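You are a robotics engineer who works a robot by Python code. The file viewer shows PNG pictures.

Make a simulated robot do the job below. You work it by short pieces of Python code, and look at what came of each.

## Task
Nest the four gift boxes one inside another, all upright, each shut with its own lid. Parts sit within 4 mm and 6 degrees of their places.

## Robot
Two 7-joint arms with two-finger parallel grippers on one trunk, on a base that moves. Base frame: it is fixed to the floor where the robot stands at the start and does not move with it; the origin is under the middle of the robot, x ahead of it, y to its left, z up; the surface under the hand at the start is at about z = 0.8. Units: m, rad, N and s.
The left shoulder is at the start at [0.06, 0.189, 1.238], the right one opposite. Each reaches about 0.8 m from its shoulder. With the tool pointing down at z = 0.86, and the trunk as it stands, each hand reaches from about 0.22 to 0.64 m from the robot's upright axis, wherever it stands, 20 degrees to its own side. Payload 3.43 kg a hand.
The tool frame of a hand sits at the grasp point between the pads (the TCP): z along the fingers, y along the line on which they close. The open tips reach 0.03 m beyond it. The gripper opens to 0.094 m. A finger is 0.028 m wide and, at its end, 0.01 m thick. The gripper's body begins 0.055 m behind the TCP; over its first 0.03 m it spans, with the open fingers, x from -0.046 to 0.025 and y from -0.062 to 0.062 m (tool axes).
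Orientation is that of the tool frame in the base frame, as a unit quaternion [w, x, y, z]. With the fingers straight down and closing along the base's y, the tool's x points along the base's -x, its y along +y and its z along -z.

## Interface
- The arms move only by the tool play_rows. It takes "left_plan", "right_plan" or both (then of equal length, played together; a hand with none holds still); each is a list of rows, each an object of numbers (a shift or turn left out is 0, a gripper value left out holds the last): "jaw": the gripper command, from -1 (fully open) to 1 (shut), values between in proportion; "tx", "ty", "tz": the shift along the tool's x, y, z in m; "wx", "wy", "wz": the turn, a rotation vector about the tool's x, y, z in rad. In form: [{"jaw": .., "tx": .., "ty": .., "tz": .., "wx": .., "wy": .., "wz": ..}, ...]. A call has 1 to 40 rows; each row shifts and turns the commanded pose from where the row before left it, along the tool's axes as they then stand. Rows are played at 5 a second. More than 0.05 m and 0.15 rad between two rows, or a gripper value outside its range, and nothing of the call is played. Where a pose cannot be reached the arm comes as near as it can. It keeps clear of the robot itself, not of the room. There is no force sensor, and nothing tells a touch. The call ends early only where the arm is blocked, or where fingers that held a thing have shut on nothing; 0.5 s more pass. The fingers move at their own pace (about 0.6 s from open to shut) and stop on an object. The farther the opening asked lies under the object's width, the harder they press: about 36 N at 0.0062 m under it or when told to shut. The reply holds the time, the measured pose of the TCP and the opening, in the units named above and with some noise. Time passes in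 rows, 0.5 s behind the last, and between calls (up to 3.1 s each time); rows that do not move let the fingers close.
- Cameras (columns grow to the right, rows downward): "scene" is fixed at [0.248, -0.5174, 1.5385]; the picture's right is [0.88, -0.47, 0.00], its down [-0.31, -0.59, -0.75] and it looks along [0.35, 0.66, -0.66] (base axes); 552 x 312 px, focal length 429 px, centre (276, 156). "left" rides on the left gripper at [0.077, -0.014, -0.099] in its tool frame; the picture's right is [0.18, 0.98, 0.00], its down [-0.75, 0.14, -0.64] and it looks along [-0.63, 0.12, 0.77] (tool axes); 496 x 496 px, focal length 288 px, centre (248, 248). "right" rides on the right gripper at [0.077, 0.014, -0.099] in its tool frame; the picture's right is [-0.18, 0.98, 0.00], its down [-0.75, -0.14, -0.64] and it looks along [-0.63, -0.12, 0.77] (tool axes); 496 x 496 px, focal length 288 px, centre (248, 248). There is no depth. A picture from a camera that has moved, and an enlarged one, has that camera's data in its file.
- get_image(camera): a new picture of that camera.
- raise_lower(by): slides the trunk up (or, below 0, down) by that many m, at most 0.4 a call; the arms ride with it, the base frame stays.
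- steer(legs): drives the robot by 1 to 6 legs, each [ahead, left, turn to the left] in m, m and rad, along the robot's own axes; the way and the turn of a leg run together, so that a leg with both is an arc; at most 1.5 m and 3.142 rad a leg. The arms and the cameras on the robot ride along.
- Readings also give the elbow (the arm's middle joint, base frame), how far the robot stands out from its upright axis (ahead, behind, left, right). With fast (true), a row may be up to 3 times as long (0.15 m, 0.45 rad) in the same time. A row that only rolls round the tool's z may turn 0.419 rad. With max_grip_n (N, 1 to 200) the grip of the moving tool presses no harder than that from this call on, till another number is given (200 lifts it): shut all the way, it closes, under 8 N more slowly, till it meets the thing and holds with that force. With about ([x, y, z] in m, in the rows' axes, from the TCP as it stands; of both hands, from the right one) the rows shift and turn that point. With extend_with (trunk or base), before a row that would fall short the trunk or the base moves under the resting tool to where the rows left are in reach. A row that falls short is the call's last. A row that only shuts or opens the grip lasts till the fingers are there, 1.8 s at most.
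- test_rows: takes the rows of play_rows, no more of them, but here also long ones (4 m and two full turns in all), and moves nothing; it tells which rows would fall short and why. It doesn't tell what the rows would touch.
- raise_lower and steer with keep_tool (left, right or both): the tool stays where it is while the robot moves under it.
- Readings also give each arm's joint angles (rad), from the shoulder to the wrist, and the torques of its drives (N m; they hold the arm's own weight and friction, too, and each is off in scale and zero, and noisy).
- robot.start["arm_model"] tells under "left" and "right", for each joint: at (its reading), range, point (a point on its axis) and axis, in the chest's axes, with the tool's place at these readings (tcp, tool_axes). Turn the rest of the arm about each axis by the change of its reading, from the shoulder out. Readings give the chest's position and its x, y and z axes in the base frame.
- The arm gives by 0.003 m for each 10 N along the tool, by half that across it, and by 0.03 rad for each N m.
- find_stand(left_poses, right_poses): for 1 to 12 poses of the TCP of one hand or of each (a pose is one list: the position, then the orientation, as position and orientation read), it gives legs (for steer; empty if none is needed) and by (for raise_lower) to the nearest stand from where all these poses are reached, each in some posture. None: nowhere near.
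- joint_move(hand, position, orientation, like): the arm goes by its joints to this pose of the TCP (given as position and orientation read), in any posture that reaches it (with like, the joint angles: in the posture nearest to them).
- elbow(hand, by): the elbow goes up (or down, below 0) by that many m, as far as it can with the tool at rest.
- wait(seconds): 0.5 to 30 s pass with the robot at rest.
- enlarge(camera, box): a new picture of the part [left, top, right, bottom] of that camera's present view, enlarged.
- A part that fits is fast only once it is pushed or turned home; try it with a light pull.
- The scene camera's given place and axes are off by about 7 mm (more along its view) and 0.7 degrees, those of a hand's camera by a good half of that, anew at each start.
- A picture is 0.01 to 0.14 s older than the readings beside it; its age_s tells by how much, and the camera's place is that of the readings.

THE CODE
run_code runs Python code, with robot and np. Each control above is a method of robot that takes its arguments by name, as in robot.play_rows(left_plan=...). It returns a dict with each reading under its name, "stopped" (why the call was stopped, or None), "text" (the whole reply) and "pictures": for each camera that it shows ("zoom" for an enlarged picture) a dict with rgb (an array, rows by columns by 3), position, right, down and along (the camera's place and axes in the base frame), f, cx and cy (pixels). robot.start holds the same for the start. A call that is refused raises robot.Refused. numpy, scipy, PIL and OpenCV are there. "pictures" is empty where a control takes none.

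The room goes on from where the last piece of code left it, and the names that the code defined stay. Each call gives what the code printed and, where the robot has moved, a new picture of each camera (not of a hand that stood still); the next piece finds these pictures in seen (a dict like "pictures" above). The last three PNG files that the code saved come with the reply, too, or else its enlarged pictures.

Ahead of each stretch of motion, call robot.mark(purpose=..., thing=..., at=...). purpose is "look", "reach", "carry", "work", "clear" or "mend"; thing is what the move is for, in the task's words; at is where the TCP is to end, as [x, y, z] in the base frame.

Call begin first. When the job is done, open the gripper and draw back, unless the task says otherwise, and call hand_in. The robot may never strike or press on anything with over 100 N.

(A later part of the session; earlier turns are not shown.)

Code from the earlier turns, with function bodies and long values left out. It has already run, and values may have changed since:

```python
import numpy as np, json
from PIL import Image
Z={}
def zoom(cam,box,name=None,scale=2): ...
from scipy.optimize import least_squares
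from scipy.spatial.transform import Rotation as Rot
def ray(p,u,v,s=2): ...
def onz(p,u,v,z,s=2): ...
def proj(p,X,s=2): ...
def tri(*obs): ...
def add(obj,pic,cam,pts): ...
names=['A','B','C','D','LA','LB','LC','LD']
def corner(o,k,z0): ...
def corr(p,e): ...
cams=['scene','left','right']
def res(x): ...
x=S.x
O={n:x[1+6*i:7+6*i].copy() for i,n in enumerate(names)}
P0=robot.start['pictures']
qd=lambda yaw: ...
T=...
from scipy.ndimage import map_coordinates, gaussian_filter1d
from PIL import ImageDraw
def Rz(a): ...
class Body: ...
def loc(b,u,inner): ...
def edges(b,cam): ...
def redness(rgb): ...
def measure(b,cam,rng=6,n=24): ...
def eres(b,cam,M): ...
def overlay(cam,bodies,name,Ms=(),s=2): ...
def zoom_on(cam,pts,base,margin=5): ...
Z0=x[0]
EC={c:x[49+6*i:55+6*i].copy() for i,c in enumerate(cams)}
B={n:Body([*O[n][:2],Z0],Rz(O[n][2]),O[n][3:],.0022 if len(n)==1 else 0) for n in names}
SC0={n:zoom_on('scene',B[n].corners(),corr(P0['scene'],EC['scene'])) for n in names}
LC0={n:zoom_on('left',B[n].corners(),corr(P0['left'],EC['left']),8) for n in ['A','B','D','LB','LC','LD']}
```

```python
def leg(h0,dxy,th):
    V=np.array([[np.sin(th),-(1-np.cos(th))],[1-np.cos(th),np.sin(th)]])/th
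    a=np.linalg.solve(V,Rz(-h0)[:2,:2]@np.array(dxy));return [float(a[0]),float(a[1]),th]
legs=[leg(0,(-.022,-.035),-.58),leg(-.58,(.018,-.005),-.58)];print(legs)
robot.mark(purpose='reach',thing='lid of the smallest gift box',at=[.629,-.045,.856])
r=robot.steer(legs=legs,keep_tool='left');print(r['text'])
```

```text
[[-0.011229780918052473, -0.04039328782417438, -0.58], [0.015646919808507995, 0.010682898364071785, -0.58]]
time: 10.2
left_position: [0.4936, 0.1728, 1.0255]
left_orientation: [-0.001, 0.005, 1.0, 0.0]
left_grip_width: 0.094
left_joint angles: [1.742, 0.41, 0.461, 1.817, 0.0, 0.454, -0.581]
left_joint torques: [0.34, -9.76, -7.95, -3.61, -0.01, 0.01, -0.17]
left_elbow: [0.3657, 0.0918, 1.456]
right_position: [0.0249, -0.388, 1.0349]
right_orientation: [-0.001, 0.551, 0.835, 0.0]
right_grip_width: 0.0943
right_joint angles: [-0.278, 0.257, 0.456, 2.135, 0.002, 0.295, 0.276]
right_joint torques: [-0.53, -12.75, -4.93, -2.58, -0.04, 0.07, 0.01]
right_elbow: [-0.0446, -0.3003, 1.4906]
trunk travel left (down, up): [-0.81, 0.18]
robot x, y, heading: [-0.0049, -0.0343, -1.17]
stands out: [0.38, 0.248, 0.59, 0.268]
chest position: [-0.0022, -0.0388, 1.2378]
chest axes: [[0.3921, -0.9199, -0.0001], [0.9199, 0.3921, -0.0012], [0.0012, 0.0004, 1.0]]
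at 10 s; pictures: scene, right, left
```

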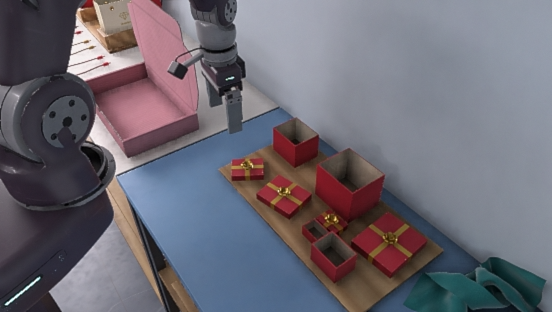

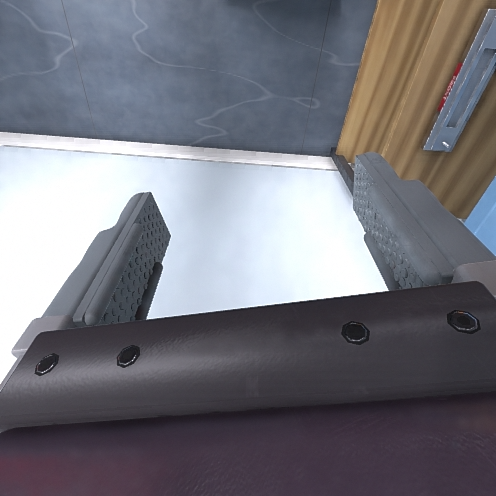

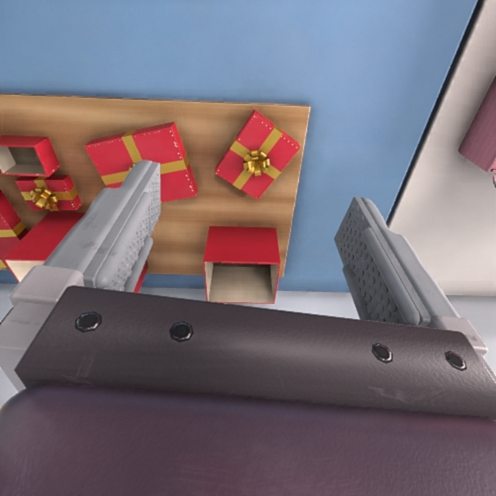

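```python
last=r
for i in range(4):
    g=robot.get_image(camera='left');p=g['pictures']['left'];print(list(g.keys())[:6],p['position'],p['along'],p['right'])
print(g['text'])
zoom('left',[100,140,220,260],'f1');zoom('left',[310,180,430,300],'f2');zoom('scene',[160,70,284,140],'f3');
```

```text
['stopped', 'text', 'taken', 'pictures'] [0.416  0.1593 1.1253] [ 0.631   0.1138 -0.7674] [-0.1762  0.9844  0.0012]
['stopped', 'text', 'taken', 'pictures'] [0.416  0.1593 1.1253] [ 0.631   0.1138 -0.7674] [-0.1762  0.9844  0.0012]
['stopped', 'text', 'taken', 'pictures'] [0.416  0.1593 1.1253] [ 0.631   0.1138 -0.7674] [-0.1762  0.9844  0.0012]
['stopped', 'text', 'taken', 'pictures'] [0.416  0.1593 1.1253] [ 0.631   0.1138 -0.7674] [-0.1762  0.9844  0.0012]
taken
f1 1192.2 611.7 446.4 (496, 496, 3)
f2 1192.2 -256.3 281.1 (496, 496, 3)
f3 1908.0 516.4 383.0 (312, 552, 3)
at 10 s; pictures: f1.png, f2.png, f3.png
```

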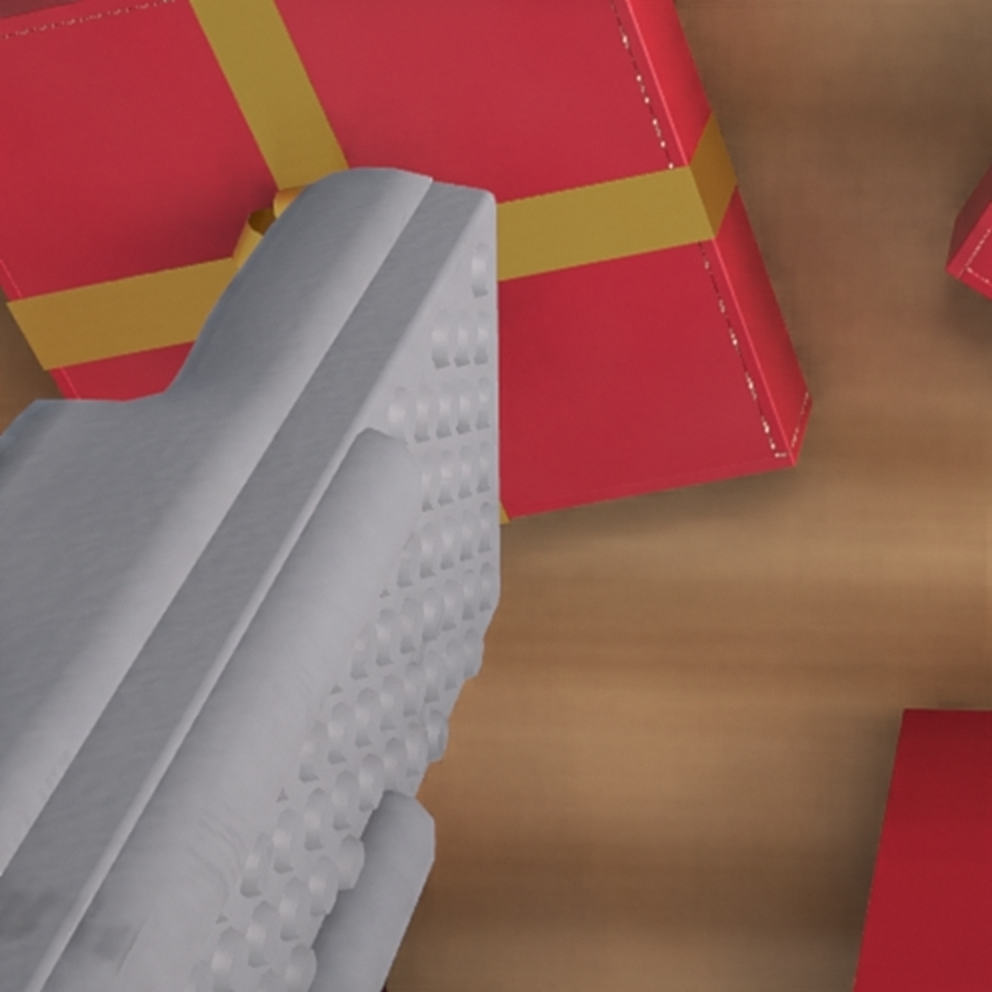

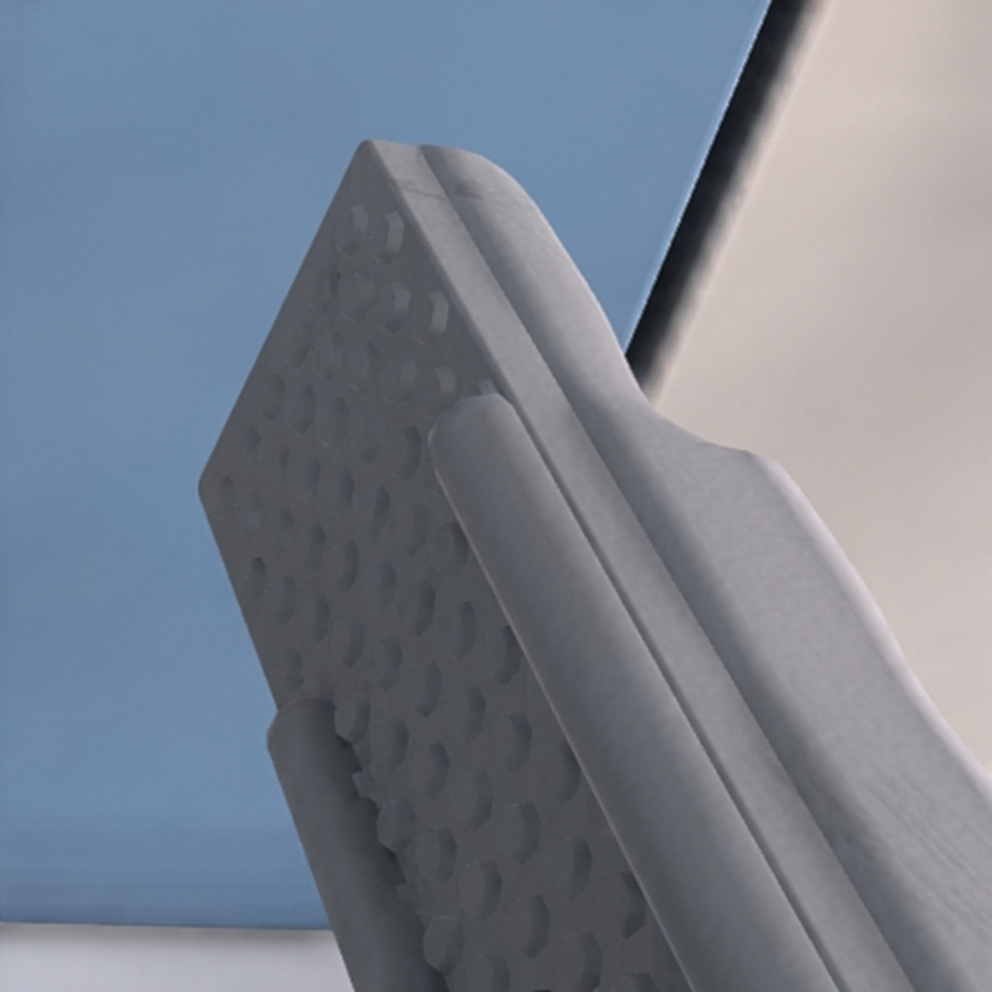

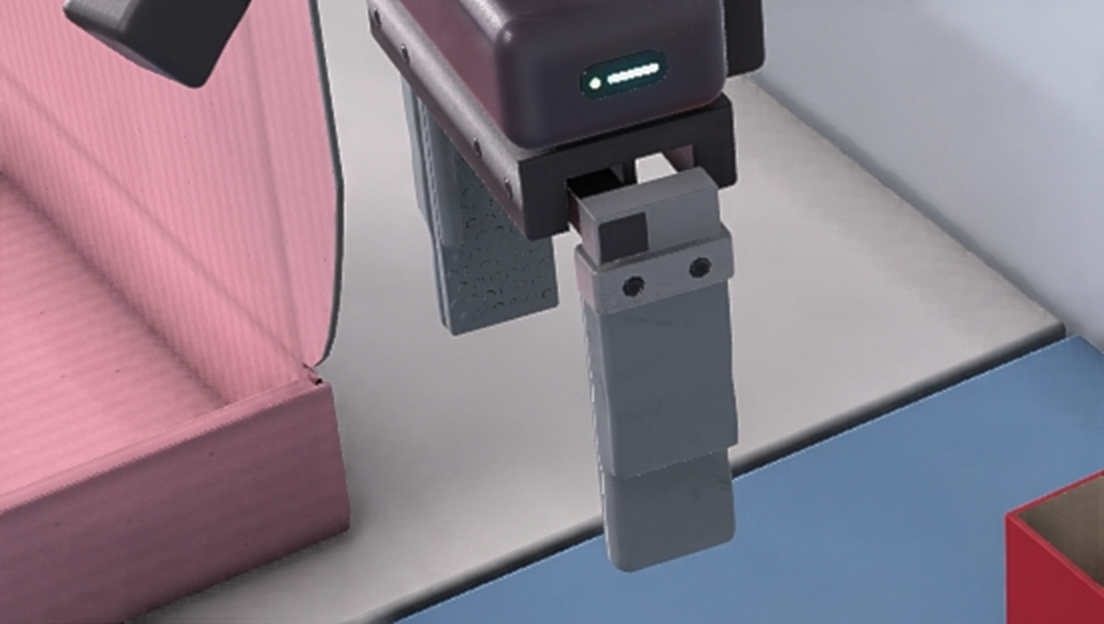

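```python
def tcp(r):
    q=np.array(r['left_orientation']);return np.array(r['left_position']),Rot.from_quat(q[[1,2,3,0]]).as_matrix()
def camR(p): return np.stack([p['right'],p['down'],p['along']],1)
for rr in(robot.start,last):
    p,R=tcp(rr);c=rr['pictures']['left'];print((c['position']-p)@R,(R.T@camR(c)).T.ravel())
def hits(o,X,b,pad=.0008):
    a=(o-b.p)@b.R;e=(X-b.p)@b.R;d=e-a;lo=np.array([-b.d[0]/2,-b.d[1]/2,0])-pad;hi=np.array([b.d[0]/2,b.d[1]/2,b.d[2]])+pad
    with np.errstate(all='ignore'): t1=(lo-a)/d;t2=(hi-a)/d
    tn=np.minimum(t1,t2).max(1);tf=np.maximum(t1,t2).min(1);h=(tn<tf)&(tn<1)&(tf>0)
    if b.wall:
        t=(b.d[2]-a[2])/d[:,2];q=a+d*t[:,None];lim=b.d[:2]/2-b.wall
        h&=~((abs(q[:,:2])<lim-pad).all(1)&(abs(e[:,:2])<lim).all(1))
    return h
def gripper(p,R,w):
    G=[Body(p+R@[0,s*(w/2+.005),.01],R,[.028,.010,.02]) for s in(-1,1)]+[Body(p+R@[0,s*(w/2+.006),-.06],R,[.029,.016,.07]) for s in(-1,1)]
    return G+[Body(p+R@[0,0,-.13],R,[.052,.11,.077])]
def meas(b,cam,rng,occ):
    M=measure(b,cam,rng)
    if len(M):
        X=b.W(loc(b,M[:,:3],M[:,3]));ok=np.ones(len(M),bool)
        for o in occ:
            if o is not b: ok&=~hits(cam['position'],X,o)
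        M=M[ok]
    return M
# views of the parts as they lie at the start: (part, camera, picture, stop number, gripper)
VIEWS=[(n,'scene',p,None,[]) for n,p in SC0.items()]+[(n,'left',p,0,gripper(*tcp(robot.start),.094)) for n,p in LC0.items()]
NST=1
def snap(r,parts):
    global NST
    for n in parts: VIEWS.append((n,'left',zoom_on('left',B[n].corners(),corr(r['pictures']['left'],EC['left']),10),NST,gripper(*tcp(r),r['left_grip_width'])))
    NST+=1
snap(last,['A','B','D','LB','LC','LD'])
FT=tcp(last)
FING=[('f1','left',(1,-1),(496,193)),('f1','left',(-1,-1),(499,608)),('f2','left',(1,1),(365,137)),('f2','left',(-1,1),(196,489)),('f3','scene',(1,1),(453,337)),('f3','scene',(-1,1),(559,305))]
B={n:Body([*O[n][:2],Z0],Rz(O[n][2]),O[n][3:]+[.0003,.0003,.0006],.0021 if len(n)==1 else 0) for n in names}
B0={n:b.copy() for n,b in B.items()};EV=np.zeros((0,6));FG=np.array([.014,.047,.03])
def BA(rng=4,verbose=True):
    global Z0,EV,FG
    EV=np.r_[EV,np.zeros((NST-len(EV),6))]
    def camof(v,ec,ev): return corr(v[2],ec[v[1]]+(ev[v[3]] if v[3] is not None else 0))
    Ms=[meas(B0[v[0]],camof(v,EC,EV),rng,list(B0.values())+v[4]) for v in VIEWS]
    def un(x):
        b={n:Body([*x[2+6*i:4+6*i],x[0]],Rz(x[4+6*i]),x[5+6*i:8+6*i],x[1] if len(n)==1 else 0) for i,n in enumerate(names)}
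        return b,{'scene':x[50:56],'left':x[56:62]},x[65:].reshape(-1,6),x[62:65]
    def f(x):
        b,ec,ev,fg=un(x);r=[]
        for v,M in zip(VIEWS,Ms):
            e=eres(b[v[0]],camof(v,ec,ev),M)/.5;r.append(np.sign(e)*np.sqrt(np.log1p(e*e))*.4)
        for pic,c,s,uv in FING: r.append((proj(corr(Z[pic],ec[c]),FT[0]+FT[1]@(fg*[s[0],s[1],1]))-uv)/(4 if c=='left' else 3))
        r+=[(fg-[.014,.047,.03])/[.0007,.0007,.0005],ec['scene']/([.005]*3+[.008]*3),ec['left']/([.003]*3+[.005]*3),(ev/([.0003]*3+[.001]*3)).ravel()]
        r+=[(b[n].d-O[n][3:])/.002 for n in names]
        return np.concatenate(r)
    x0=np.r_[Z0,B0['A'].wall,np.concatenate([np.r_[B0[n].p[:2],B0[n].yaw(),B0[n].d] for n in names]),EC['scene'],EC['left'],FG,EV.ravel()]
    s=least_squares(f,x0,x_scale=.001,max_nfev=25);b,ec,EV,FG=un(s.x);B0.update(b);EC.update(ec);Z0=s.x[0]
    if verbose:
        sd=np.sqrt(np.diag(np.linalg.inv(s.jac.T@s.jac)));print('Z0',Z0,sd[0],'sdxy',sd[2:4],'fg',FG);print(ec);print(EV)
        for n in names: print(n,B0[n])
        print([(v[0],v[3],len(M),float(np.median(abs(eres(b[v[0]],camof(v,ec,EV),M))).round(2))) for v,M in zip(VIEWS,Ms) if len(M)])
BA(5,False);BA(3)
```

```text
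[ 0.0771 -0.0158 -0.0999] [ 0.186   0.9825  0.0001 -0.7516  0.1423 -0.644  -0.6328  0.1197  0.765 ]
Traceback (most recent call last):
  File "code12", line 5, in <module>
    p,R=tcp(rr);c=rr['pictures']['left'];print((c['position']-p)@R,(R.T@camR(c)).T.ravel())
                  ~~~~~~~~~~~~~~^^^^^^^^
KeyError: 'left'
at 10 s; pictures: none, as the robot has not moved
```

```python
def pic(cam): return robot.get_image(camera=cam)['pictures'][cam]
p,R=tcp(last);c=pic('left');print((c['position']-p)@R,(R.T@camR(c)).T.ravel())
def hits(o,X,b,pad=.0008):
    a=(o-b.p)@b.R;e=(X-b.p)@b.R;d=e-a;lo=np.array([-b.d[0]/2,-b.d[1]/2,0])-pad;hi=np.array([b.d[0]/2,b.d[1]/2,b.d[2]])+pad
    with np.errstate(all='ignore'): t1=(lo-a)/d;t2=(hi-a)/d
    tn=np.minimum(t1,t2).max(1);tf=np.maximum(t1,t2).min(1);h=(tn<tf)&(tn<1)&(tf>0)
    if b.wall:
        t=(b.d[2]-a[2])/d[:,2];q=a+d*t[:,None];lim=b.d[:2]/2-b.wall
        h&=~((abs(q[:,:2])<lim-pad).all(1)&(abs(e[:,:2])<lim).all(1))
    return h
def gripper(p,R,w):
    G=[Body(p+R@[0,s*(w/2+.005),.01],R,[.028,.010,.02]) for s in(-1,1)]+[Body(p+R@[0,s*(w/2+.006),-.06],R,[.029,.016,.07]) for s in(-1,1)]
    return G+[Body(p+R@[0,0,-.13],R,[.052,.11,.077])]
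def meas(b,cam,rng,occ):
    M=measure(b,cam,rng)
    if len(M):
        X=b.W(loc(b,M[:,:3],M[:,3]));ok=np.ones(len(M),bool)
        for o in occ:
            if o is not b: ok&=~hits(cam['position'],X,o)
        M=M[ok]
    return M
VIEWS=[(n,'scene',p,None,[]) for n,p in SC0.items()]+[(n,'left',p,0,gripper(*tcp(robot.start),.094)) for n,p in LC0.items()]
NST=1
B0={n:Body([*O[n][:2],Z0],Rz(O[n][2]),O[n][3:]+[.0003,.0003,.0006],.0021 if len(n)==1 else 0) for n in names}
def snap(r,parts):
    global NST
    base=corr(pic('left'),EC['left'])
    for n in parts: VIEWS.append((n,'left',zoom_on('left',B0[n].corners(),base,10),NST,gripper(*tcp(r),r['left_grip_width'])))
    NST+=1
snap(last,['A','B','D','LB','LC','LD'])
FT=tcp(last)
FING=[('f1','left',(1,-1),(496,193)),('f1','left',(-1,-1),(499,608)),('f2','left',(1,1),(365,137)),('f2','left',(-1,1),(196,489)),('f3','scene',(1,1),(453,337)),('f3','scene',(-1,1),(559,305))]
EV=np.zeros((0,6));FG=np.array([.014,.047,.03])
def camof(v,ec,ev): return corr(v[2],ec[v[1]]+(ev[v[3]] if v[3] is not None else 0))
def BA(rng=4,verbose=True):
    global Z0,EV,FG
    EV=np.r_[EV,np.zeros((NST-len(EV),6))]
    Ms=[meas(B0[v[0]],camof(v,EC,EV),rng,list(B0.values())+v[4]) for v in VIEWS]
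    def un(x):
        b={n:Body([*x[2+6*i:4+6*i],x[0]],Rz(x[4+6*i]),x[5+6*i:8+6*i],x[1] if len(n)==1 else 0) for i,n in enumerate(names)}
        return b,{'scene':x[50:56],'left':x[56:62]},x[65:].reshape(-1,6),x[62:65]
    def f(x):
        b,ec,ev,fg=un(x);r=[]
        for v,M in zip(VIEWS,Ms):
            e=eres(b[v[0]],camof(v,ec,ev),M)/.5;r.append(np.sign(e)*np.sqrt(np.log1p(e*e))*.4)
        for pic,c,s,uv in FING: r.append((proj(corr(Z[pic],ec[c]),FT[0]+FT[1]@(fg*[s[0],s[1],1]))-uv)/(4 if c=='left' else 3))
        r+=[(fg-[.014,.047,.03])/[.0007,.0007,.0005],ec['scene']/([.005]*3+[.008]*3),ec['left']/([.003]*3+[.005]*3),(ev/([.0003]*3+[.001]*3)).ravel()]
        r+=[(b[n].d-O[n][3:])/.002 for n in names]
        return np.concatenate(r)
    x0=np.r_[Z0,B0['A'].wall,np.concatenate([np.r_[B0[n].p[:2],B0[n].yaw(),B0[n].d] for n in names]),EC['scene'],EC['left'],FG,EV.ravel()]
    s=least_squares(f,x0,x_scale=.001,max_nfev=25);b,ec,EV,FG=un(s.x);B0.update(b);EC.update(ec);Z0=s.x[0]
    if verbose:
        sd=np.sqrt(np.diag(np.linalg.inv(s.jac.T@s.jac)));print('Z0',Z0,sd[0],'sdxy',sd[2:4],'fg',FG);print(ec);print(EV)
        for n in names: print(n,B0[n])
        print([(v[0],v[3],len(M),float(np.median(abs(eres(b[v[0]],camof(v,ec,EV),M))).round(2))) for v,M in zip(VIEWS,Ms) if len(M)])
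import time;t=time.time();BA(5,False);BA(3);print(time.time()-t)
```

```text
[ 0.0777 -0.0143 -0.0996] [ 0.186   0.9826 -0.0008 -0.7529  0.142  -0.6426 -0.6314  0.1201  0.7661]
Z0 0.8060767648605535 0.00134399639414631 sdxy [0.0012 0.0009] fg [0.014  0.048  0.0299]
{'scene': array([0.0007, 0.0111, 0.0038, 0.0059, 0.0009, 0.008 ]), 'left': array([-0.0036, -0.0003,  0.0015,  0.0023, -0.0044,  0.0016])}
[[ 0.0002 -0.0003  0.0004  0.0008  0.0007  0.0001]
 [-0.0001  0.0003 -0.0004 -0.0007 -0.0007 -0.0003]]
A p=[701.6792  -3.0396 806.0768] yaw=7.81 up=[0. 0.] d=[ 94.61 110.98  92.84] wall=1.99
B p=[679.6595 192.6377 806.0768] yaw=7.89 up=[0. 0.] d=[74.32 90.68 70.57] wall=1.99
C p=[ 575.6581 -133.9196  806.0768] yaw=8.80 up=[0. 0.] d=[54.2  70.52 48.72] wall=1.99
D p=[581.3997 -62.575  806.0768] yaw=7.82 up=[0. 0.] d=[34.16 50.37 26.04] wall=1.99
LA p=[ 700.4546 -152.6958  806.0768] yaw=12.93 up=[0. 0.] d=[116.69 101.12  20.72] wall=0.00
LB p=[576.2016  64.6603 806.0768] yaw=21.37 up=[0. 0.] d=[80.56 96.76 18.34] wall=0.00
LC p=[541.9    185.9028 806.0768] yaw=64.77 up=[0. 0.] d=[60.39 76.55 16.4 ] wall=0.00
LD p=[628.7105 -51.417  806.0768] yaw=10.34 up=[0. 0.] d=[40.22 56.22 14.42] wall=0.00
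[('A', None, 163, 0.17), ('B', None, 178, 0.13), ('C', None, 204, 0.11), ('D', None, 111, 0.12), ('LA', None, 94, 0.1), ('LB', None, 95, 0.09), ('LC', None, 82, 0.19), ('LD', None, 44, 0.08), ('A', 0, 48, 0.15), ('B', 0, 142, 0.1), ('D', 0, 135, 0.14), ('LB', 0, 73, 0.1), ('LC', 0, 84, 0.1), ('LD', 0, 74, 0.1), ('A', 1, 38, 0.17), ('B', 1, 146, 0.12), ('D', 1, 141, 0.14), ('LB', 1, 73, 0.05), ('LC', 1, 88, 0.05), ('LD', 1, 75, 0.15)]
4.19532322883606
at 10 s; pictures: 083_zoom.png, 084_zoom.png, 085_zoom.png
```

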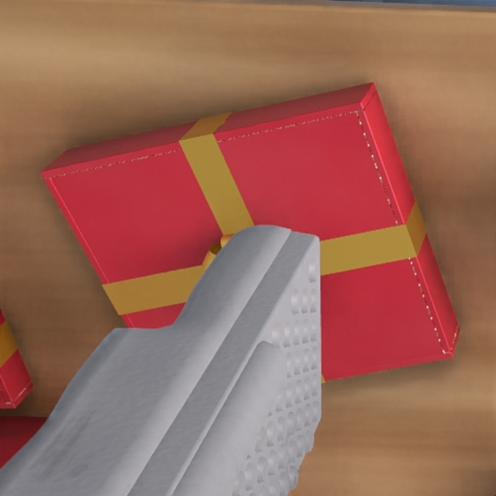

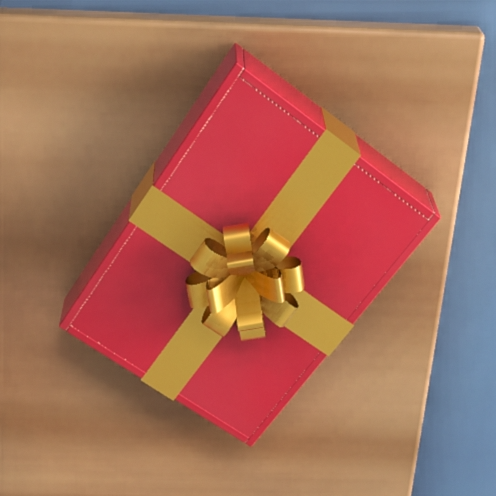

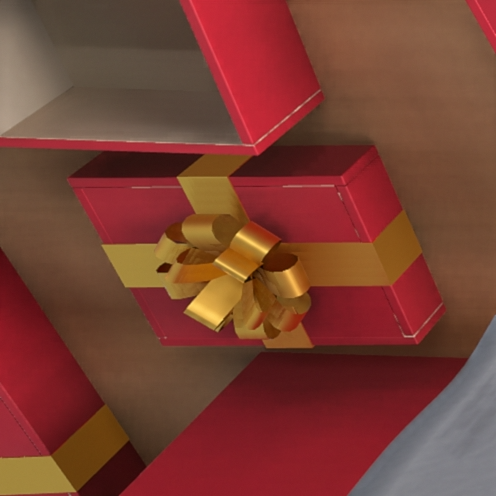

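```python
RD=Rot.from_quat([0,1,0,0]).as_matrix()
def Rt(yaw): return Rz(yaw)@RD
CP,CR=tcp(last);JAW=-1.
def jaw_of(w): return 1-2*w/.094
def bez(P,t):
    P=[np.array(p,float) for p in P]
    while len(P)>1: P=[a+(b-a)*t for a,b in zip(P[:-1],P[1:])]
    return P[0]
def path(ctrl,R1=None,v=.14,jaw=None,nmin=2,pts=None,rot=(0,1)):
    if pts is None: pts=np.array([bez([CP]+list(ctrl),t) for t in np.linspace(0,1,200)])
    s=np.r_[0,np.cumsum(np.linalg.norm(np.diff(pts,axis=0),axis=1))];R1=CR if R1 is None else R1
    w=Rot.from_matrix(CR.T@R1).as_rotvec();n=int(np.clip(np.ceil(max(s[-1]/v,np.linalg.norm(w)/.45/(rot[1]-rot[0]))*5),nmin,40));out=[]
    sm=lambda t:(lambda u:u*u*(3-2*u))(np.clip(t,0,1))
    for i in range(1,n+1):
        u=sm(i/n);p=np.array([np.interp(u*s[-1],s,pts[:,k]) for k in range(3)])
        out.append((p,CR@Rot.from_rotvec(w*sm((i/n-rot[0])/(rot[1]-rot[0]))).as_matrix(),None if jaw is None else JAW+(jaw-JAW)*min(1,i/n*1.5)))
    return out
def rows_of(W):
    p,R=CP,CR;rows=[]
    for q,Q,j in W:
        t=R.T@(q-p);w=Rot.from_matrix(R.T@Q).as_rotvec();row=dict(zip(['tx','ty','tz','wx','wy','wz'],map(float,np.r_[t,w])))
        if j is not None: row['jaw']=float(j)
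        rows.append(row);p,R=q,Q
    return rows
LOG=[]
def play(W,**kw):
    global CP,CR,JAW,last
    r=robot.play_rows(left_plan=rows_of(W),**kw);last=r;CP,CR=W[-1][0].copy(),W[-1][1].copy()
    for w in W:
        if w[2] is not None: JAW=w[2]
    p,R=tcp(r);LOG.append((CP,CR,{k:v for k,v in r.items() if k!='pictures'}))
    print('t',r['time'],'stopped',r['stopped'],'cmd',CP,'meas-cmd mm',((p-CP)*1000).round(1),'rot deg',np.degrees(Rot.from_matrix(R@CR.T).as_rotvec()).round(2),'grip',r['left_grip_width'],'\n  q',r['left_joint angles'],'tau',r['left_joint torques'],'chest',r['chest position'])
    return r
b=B0['LD'];g=b.W([0,0,b.d[2]+.0315]);pre=g+[0,0,.035]
W=path([CP+[.04,-.09,-.005],pre+[-.01,.015,.11],pre],Rt(b.yaw()),jaw=jaw_of(.056))
print(len(W),robot.test_rows(left_plan=rows_of(W))['text'])
print(np.array([w[0] for w in W]))
robot.mark(purpose='reach',thing='lid of the smallest gift box',at=g.tolist())
r=play(W)
```

```text
12 every row is in reach
[[ 0.4962  0.1671  1.0252]
 [ 0.5037  0.1514  1.024 ]
 [ 0.5157  0.1281  1.0214]
 [ 0.5315  0.0996  1.0168]
 [ 0.5502  0.0681  1.009 ]
 [ 0.5702  0.036   0.9972]
 [ 0.5898  0.0059  0.9804]
 [ 0.6066 -0.0192  0.9584]
 [ 0.6187 -0.0368  0.9334]
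 [ 0.6253 -0.0465  0.9099]
 [ 0.6281 -0.0504  0.8932]
 [ 0.6287 -0.0514  0.887 ]]
t 13.8 stopped None cmd [ 0.6287 -0.0514  0.887 ] meas-cmd mm [-0.2  1.1 -0.5] rot deg [ 0.1   0.12 -0.12] grip 0.0561 
  q [1.1, 0.951, 0.431, 1.333, -0.002, 0.429, 0.25] tau [0.12, -14.31, -7.99, -3.04, -0.03, -0.1, -0.14] chest [-0.0009, -0.0395, 1.2382]
at 14 s; pictures: scene, left
```

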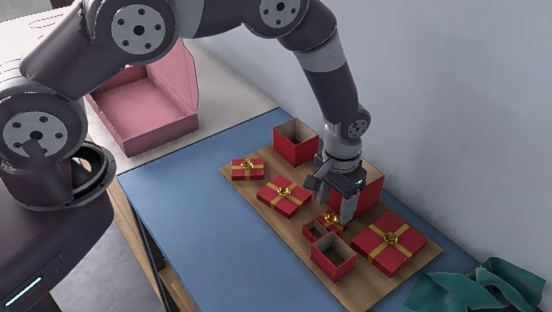

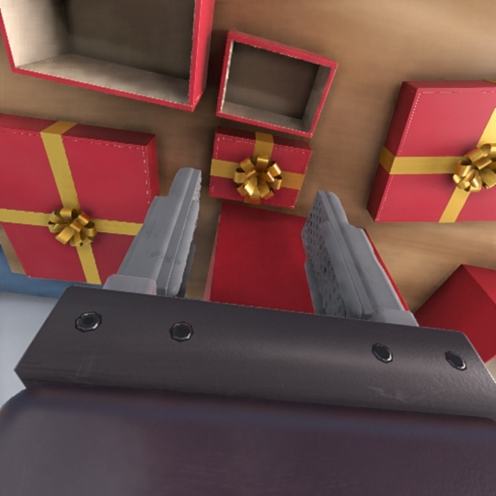

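```python
p,R=tcp(last);c=pic('left');print((c['position']-p)@R,(c['position']-CP)@CR,(R.T@camR(c)).T.ravel())
snap(last,['C','D','LA','LB','LD','B'])
BA(9,False);BA(3)
v=[v for v in VIEWS if v[0]=='LD'][-1];overlay(camof(v,EC,EV),[B0['LD']],'a')
v=[v for v in VIEWS if v[0]=='D'][-1];overlay(camof(v,EC,EV),[B0['D']],'b')
zoom('scene',[270,170,400,245],'c');
```

```text
[ 0.0779 -0.0165 -0.1016] [ 0.0777 -0.0154 -0.1012] [ 0.1855  0.9827 -0.0007 -0.7544  0.142  -0.6408 -0.6296  0.1194  0.7676]
Z0 0.8077753605590201 0.0009590830876768894 sdxy [0.0006 0.0004] fg [0.0139 0.0478 0.0298]
{'scene': array([0.0004, 0.0102, 0.0086, 0.0057, 0.0007, 0.0078]), 'left': array([-0.0034, -0.0005,  0.0021,  0.0017, -0.0053,  0.0011])}
[[ 0.0001 -0.0002  0.0003  0.0009  0.0007 -0.    ]
 [-0.0002  0.0003 -0.0005 -0.0007 -0.0007 -0.0003]
 [ 0.     -0.0002  0.0002  0.     -0.0002  0.0001]]
A p=[700.4105  -2.2333 807.7754] yaw=7.84 up=[0. 0.] d=[ 94.04 110.26  92.34] wall=1.96
B p=[678.4776 192.3281 807.7754] yaw=7.91 up=[0. 0.] d=[73.91 90.12 70.1 ] wall=1.96
C p=[ 575.3323 -132.1567  807.7754] yaw=8.77 up=[0. 0.] d=[53.99 70.22 48.13] wall=1.96
D p=[580.8639 -61.3949 807.7754] yaw=7.86 up=[0. 0.] d=[33.99 50.03 25.88] wall=1.96
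LA p=[ 699.2847 -150.9462  807.7754] yaw=12.97 up=[0. 0.] d=[116.14 100.47  20.48] wall=0.00
LB p=[575.6733  65.094  807.7754] yaw=21.38 up=[0. 0.] d=[80.1 96.2 18.2] wall=0.00
LC p=[541.5402 185.5907 807.7754] yaw=64.77 up=[0. 0.] d=[60.   76.07 16.26] wall=0.00
LD p=[627.9219 -50.3567 807.7754] yaw=10.39 up=[0. 0.] d=[40.01 55.95 14.33] wall=0.00
[('A', None, 164, 0.16), ('B', None, 179, 0.13), ('C', None, 203, 0.22), ('D', None, 111, 0.12), ('LA', None, 94, 0.1), ('LB', None, 95, 0.1), ('LC', None, 82, 0.17), ('LD', None, 43, 0.09), ('A', 0, 46, 0.16), ('B', 0, 144, 0.11), ('D', 0, 135, 0.15), ('LB', 0, 73, 0.07), ('LC', 0, 83, 0.09), ('LD', 0, 74, 0.11), ('A', 1, 40, 0.2), ('B', 1, 146, 0.13), ('D', 1, 141, 0.14), ('LB', 1, 73, 0.09), ('LC', 1, 88, 0.07), ('LD', 1, 76, 0.13), ('C', 2, 84, 0.16), ('D', 2, 158, 0.14), ('LA', 2, 36, 0.1), ('LB', 2, 56, 0.11), ('LD', 2, 67, 0.14), ('B', 2, 26, 0.06)]
c 1783.0 30.6 -58.2 (312, 552, 3)
at 14 s; pictures: a.png, b.png, c.png
```

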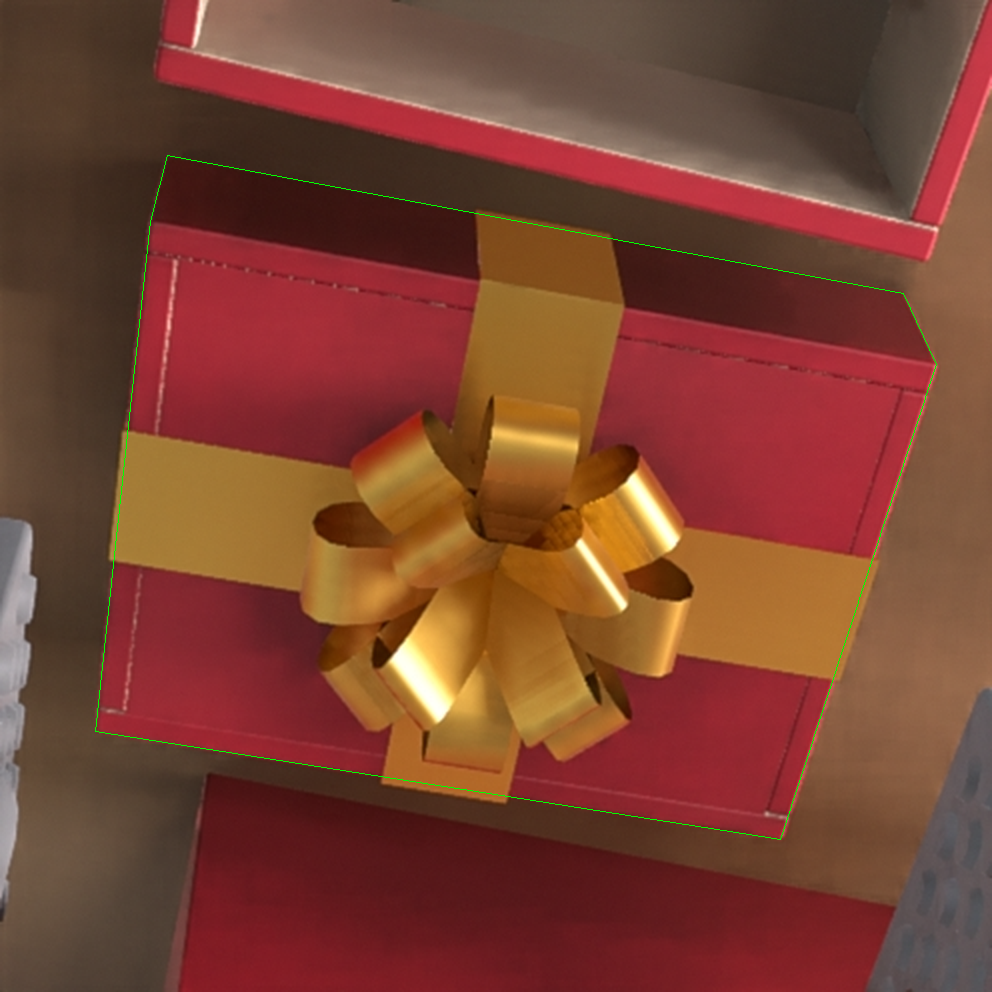

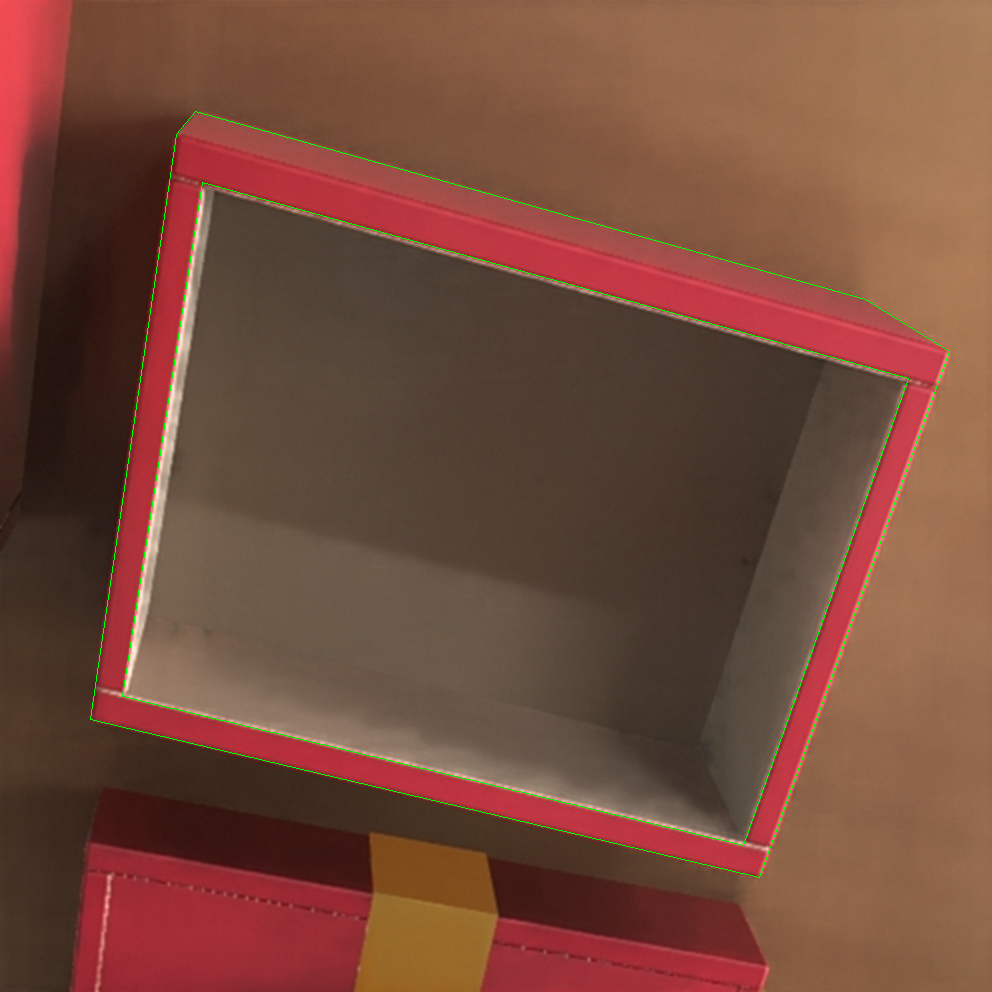

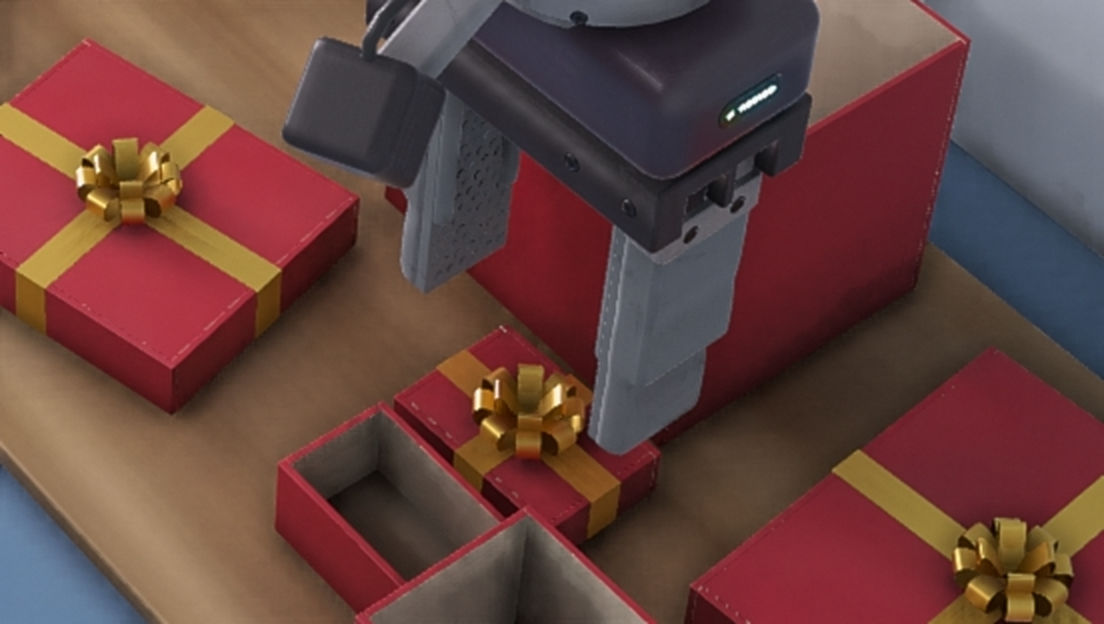

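```python
Z['f5']=Z['c'];zoom('left',[170,130,340,300],'f4');
```

```text
f4 841.6 227.6 344.3 (496, 496, 3)
at 14 s; pictures: f4.png
```

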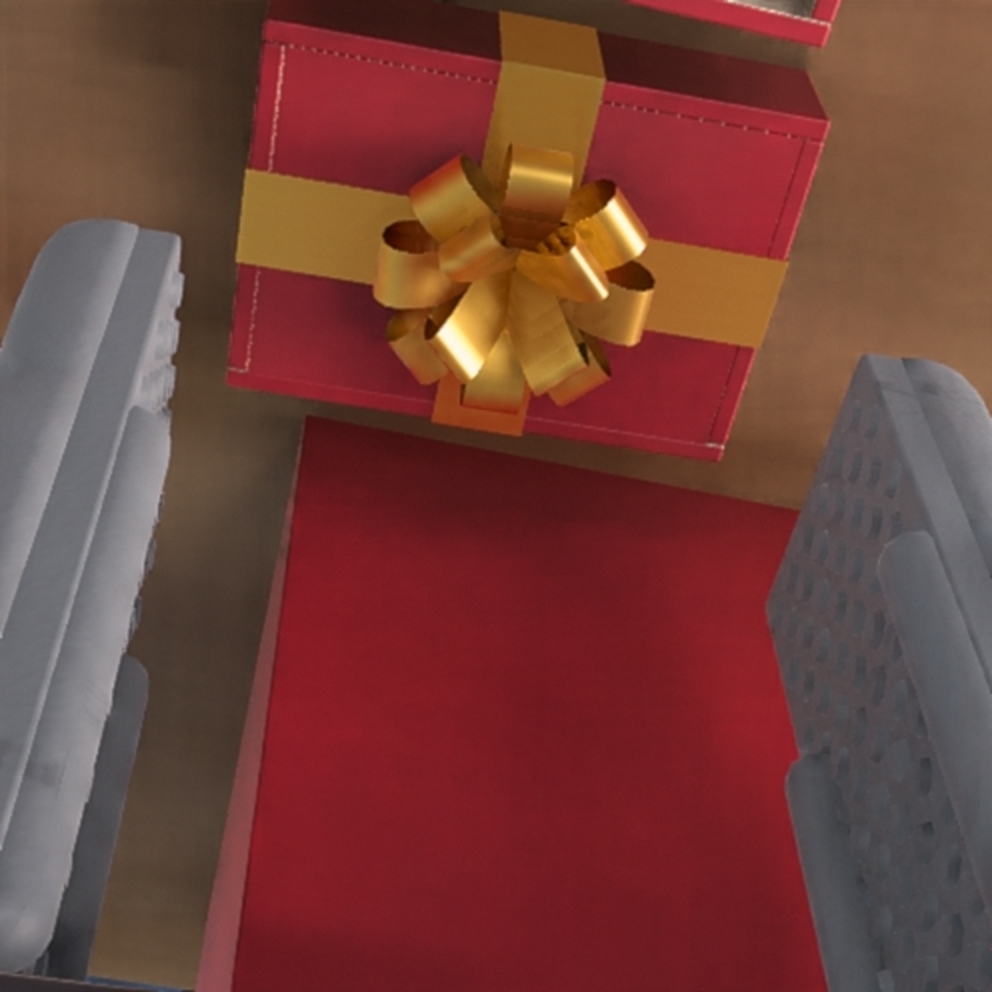

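```python
c4=corr(Z['f4'],EC['left']+EV[2]);c5=corr(Z['f5'],EC['scene'])
t1=tri((c4,865,353),(c5,426,294));t2=tri((c4,765,611),(c5,506,243));print(t1,t2)
print('expected',CP+CR@[.014,.0288,.03],CP+CR@[-.014,.0288,.03])
# hand-eye from fingertips only
Rn=np.array([[0.186,0.9826,-0.0005],[-0.753,0.142,-0.6425],[-0.6313,0.1197,0.7662]]).T;Rn=Rot.from_matrix(Rn).as_matrix()
def withpose(pic,p,R):
    q=dict(pic);q['position']=p;q['right'],q['down'],q['along']=R.T;return q
FO=[('f1',(1,-1),(496,193),.094),('f1',(-1,-1),(499,608),.094),('f2',(1,1),(365,137),.094),('f2',(-1,1),(196,489),.094),('f4',(1,1),(865,353),.056),('f4',(-1,1),(765,611),.056),('f4',(1,-1),(182,234),.056)]
Rp=Rn@Rot.from_rotvec(EC['left'][3:]).as_matrix()
def f(v):
    r=[(proj(withpose(Z[k],v[:3],Rp@Rot.from_rotvec(v[3:6]).as_matrix()),[s[0]*v[6],s[1]*(w/2+v[7]),.03])-uv)/2 for k,s,uv,w in FO]
    return np.r_[np.concatenate(r),v[3:6]/.003,(v[6]-.014)/.0005,v[7]/.001]
s=least_squares(f,[.077,-.017,-.099,0,0,0,.014,0],x_scale=.001);print(s.x,s.fun.round(1))
HEp,HER=s.x[:3],Rp@Rot.from_rotvec(s.x[3:6]).as_matrix()
def tool_from_cam(c):
    R=camR(c)@HER.T;return c['position']-R@HEp,R
for k,rr in[(0,tcp(robot.start)),(1,FT),(2,tcp(last))]:
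    v=[v for v in VIEWS if v[3]==k][0];p,R=tool_from_cam(camof(v,EC,EV));print(k,p,(p-rr[0])*1000,np.degrees(Rot.from_matrix(R@rr[1].T).as_rotvec()))
```

```text
(array([ 0.6101, -0.0262,  0.8573]), [0.0001, 0.0001]) (array([ 0.637 , -0.0218,  0.8582]), [0.0, 0.0])
expected [ 0.6098 -0.0256  0.857 ] [ 0.6373 -0.0206  0.857 ]
[ 0.076  -0.0177 -0.0975 -0.0004  0.0017  0.0015  0.0139  0.0008] [-0.3  0.   0.6 -0.8  0.3 -0.4 -0.1  1.3 -0.6 -0.5  0.3 -0.4 -0.3  0.8 -0.1  0.6  0.5 -0.1  0.8]
0 [0.4922 0.1767 1.0262] [ 0.6488 -1.2306  0.2492] [-0.1229 -0.0582  0.0403]
1 [0.4936 0.1726 1.0263] [ 0.0143 -0.1714  0.8456] [-0.1478 -0.0484  0.0075]
2 [ 0.6284 -0.0526  0.8882] [-0.0585 -2.2548  1.6841] [-0.1686  0.0988 -0.0243]
at 14 s; pictures: none, as the robot has not moved
```

```python
b=B0['LD'];tp=np.array([.6285,-.0523,.888]);g=CP+(b.W([0,0,b.d[2]+.0315])-tp);print(g)
r=play(path([g],Rt(b.yaw()),v=.05,jaw=jaw_of(.042))+[(g,Rt(b.yaw()),None),(g,Rt(b.yaw()),1.0)],max_grip_n=25)
zoom('left',[150,110,350,310],'a');zoom('scene',[280,190,380,246],'c');
```

```text
[ 0.6281 -0.0495  0.8526]
t 15.7 stopped None cmd [ 0.6281 -0.0495  0.8526] meas-cmd mm [ 0.4  0.9 -0.2] rot deg [-0.02  0.23  0.17] grip 0.0237 
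  q [1.103, 1.051, 0.433, 1.264, 0.003, 0.394, 0.248] tau [-0.2, -13.84, -8.12, -3.5, -0.08, -0.06, -0.09] chest [-0.001, -0.0395, 1.2382]
a 715.3 243.0 342.2 (496, 496, 3)
c 2365.9 -22.1 -186.2 (312, 552, 3)
at 16 s; pictures: scene, left, a.png, c.png
```

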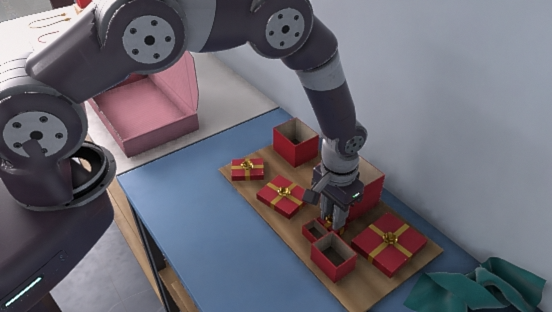

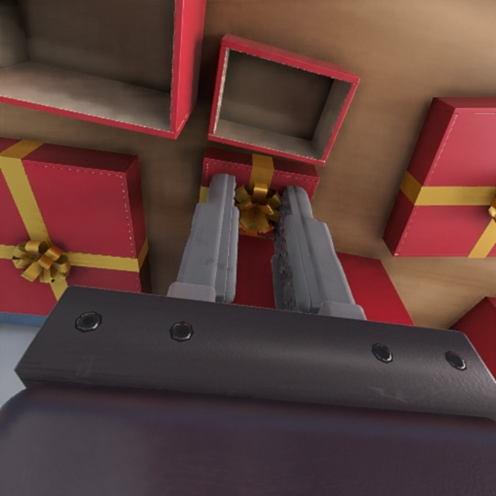

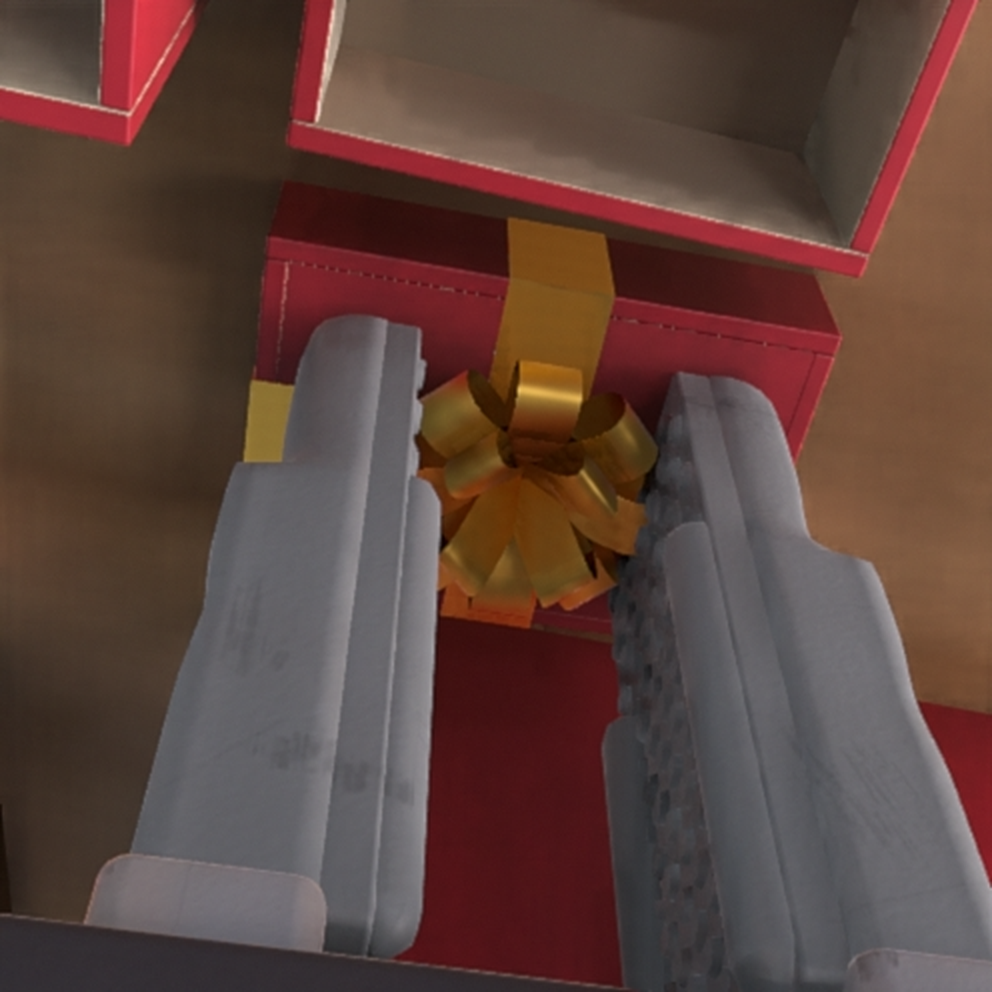

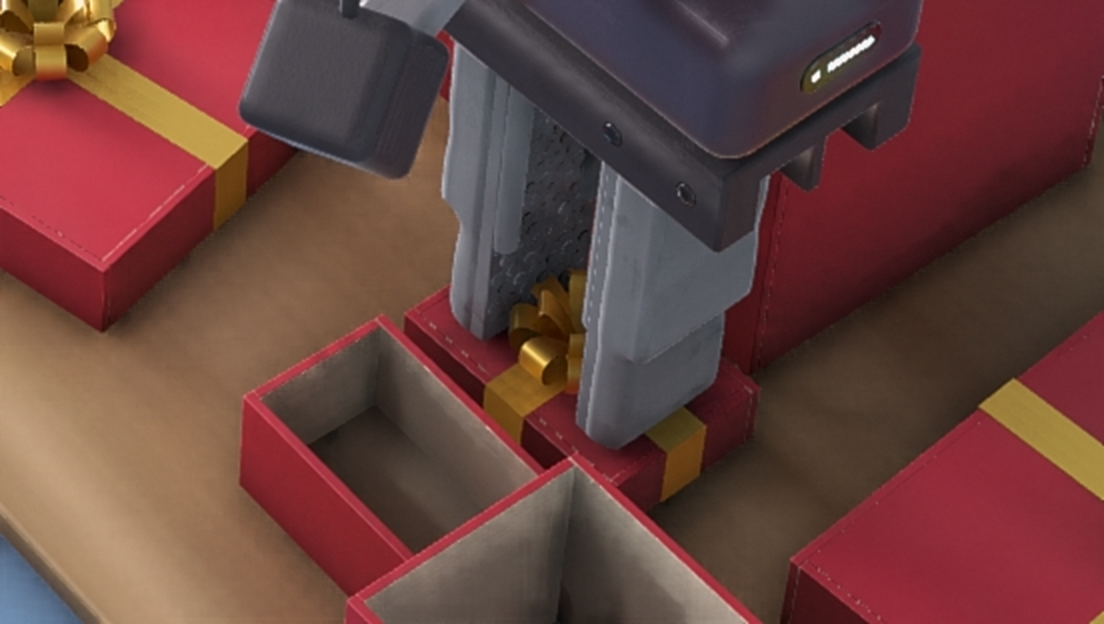

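```python
WB={n:b.copy() for n,b in B0.items()}
OFF=np.array([-.0002,-.0009,.001]);OFFR=np.eye(3)   # tool in the map minus commanded
def moved(b,v): return Body(b.p+v[:3],Rot.from_rotvec(v[3:6]).as_matrix()@b.R,b.d,b.wall)
def track(static,free,rngs=(10,4,2.5),show=None,sig=None,scene=True,hide=()):
    """fit the hand camera on the static parts and the poses of the free parts (both cameras)"""
    global OFF,OFFR,TP,TR
    Tp,TRm=CP+OFF,OFFR@CR;base=withpose(pic('left'),Tp+TRm@HEp,TRm@HER);sb=corr(P0['scene'],EC['scene']);V=[]
    for n in static+free:
        if ((WB[n].corners()-base['position'])@base['along']).min()>.01: V.append((n,'left',zoom_on('left',WB[n].corners(),base,12)))
    if scene:
        for n in free: V.append((n,'scene',zoom_on('scene',WB[n].corners(),sb,8)))
    sig=sig or {};S=np.concatenate([[.0012]*3+[.003]*3]+[sig.get(n,[.003]*3+[.015,.015,.03]) for n in free]);W0={n:WB[n].copy() for n in free}
    def un(x):
        p=Tp+x[:3];R=Rot.from_rotvec(x[3:6]).as_matrix()@TRm;b=dict(WB);b.update({n:moved(W0[n],x[6+6*i:12+6*i]) for i,n in enumerate(free)})
        return p,R,b,[withpose(v[2],p+R@HEp,R@HER) if v[1]=='left' else corr(v[2],EC['scene']) for v in V]
    x=np.zeros(len(S))
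    for rng in rngs:
        p,R,b,cs=un(x);occ=[o for k,o in b.items() if k not in hide]+gripper(p,R,last['left_grip_width'])
        Ms=[meas(b[v[0]],c,rng if v[1]=='left' else min(rng,5),occ) for v,c in zip(V,cs)];sc=max(.5,rng/5)
        def f(x):
            p,R,b,cs=un(x);r=[x/S]
            for v,c,M in zip(V,cs,Ms): e=eres(b[v[0]],c,M)/sc;r.append(np.sign(e)*np.sqrt(np.log1p(e*e))*.6)
            return np.concatenate(r)
        s=least_squares(f,x,x_scale=.001,max_nfev=40);x=s.x
    p,R,b,cs=un(x);sd=np.sqrt(np.diag(np.linalg.inv(s.jac.T@s.jac)));WB.update(b);TP,TR=p,R;OFF=p-CP;OFFR=R@CR.T
    print('tool',p,'off mm',(OFF*1000).round(2),'rot',np.degrees(Rot.from_matrix(OFFR).as_rotvec()).round(2),'sd',(sd[:3]*1000).round(2))
    for i,n in enumerate(free): print(n,b[n],'\n   sd mm',(sd[6+6*i:9+6*i]*1000).round(2),'deg',np.degrees(sd[9+6*i:12+6*i]).round(2),'in tool',((b[n].p-p)@R*1000).round(2))
    print([(v[0],v[1][0],len(M),float(np.median(abs(eres(b[v[0]],c,M))).round(2))) for v,c,M in zip(V,cs,Ms) if len(M)])
    for v,c,M in zip(V,cs,Ms):
        if show and v[0]==show[0]: overlay(c,[b[n] for n in show],'t_'+v[1],[M])
def hold(*ns):
    global HELD;HELD={n:((WB[n].p-TP)@TR,TR.T@WB[n].R) for n in ns}
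def predict():
    p,R=CP+OFF,OFFR@CR
    for n,(a,A) in HELD.items(): WB[n].p=p+R@a;WB[n].R=R@A
def cmd_for(n,p,R):
    a,A=HELD[n];Rtool=R@A.T;return np.array(p)-Rtool@a-OFF,OFFR.T@Rtool
def rel(n,m):
    a,b=WB[n],WB[m];print(n,'rel',m,'mm',((a.p-b.p)@b.R*1000).round(2),'deg',np.degrees(Rot.from_matrix(b.R.T@a.R).as_rotvec()).round(2))
track(['C','D','LA','LB'],['LD'],show=['LD','D']);hold('LD')
```

```text
tool [ 0.6283 -0.0519  0.8537] off mm [ 0.18 -2.44  1.12] rot [-0.17  0.17  0.16] sd [0.03 0.03 0.06]
LD p=[628.4877 -52.0359 807.853 ] yaw=10.65 up=[0.33 0.12] d=[40.01 55.95 14.33] wall=0.00 
   sd mm [0.07 0.1  0.14] deg [0.37 0.36 0.17] in tool [-0.31 -0.04 45.87]
[('C', 'l', 64, 0.14), ('D', 'l', 168, 0.12), ('LA', 'l', 25, 0.14), ('LB', 'l', 43, 0.15), ('LD', 'l', 47, 0.08), ('LD', 's', 19, 0.13)]
at 16 s; pictures: t_left.png, t_scene.png
```

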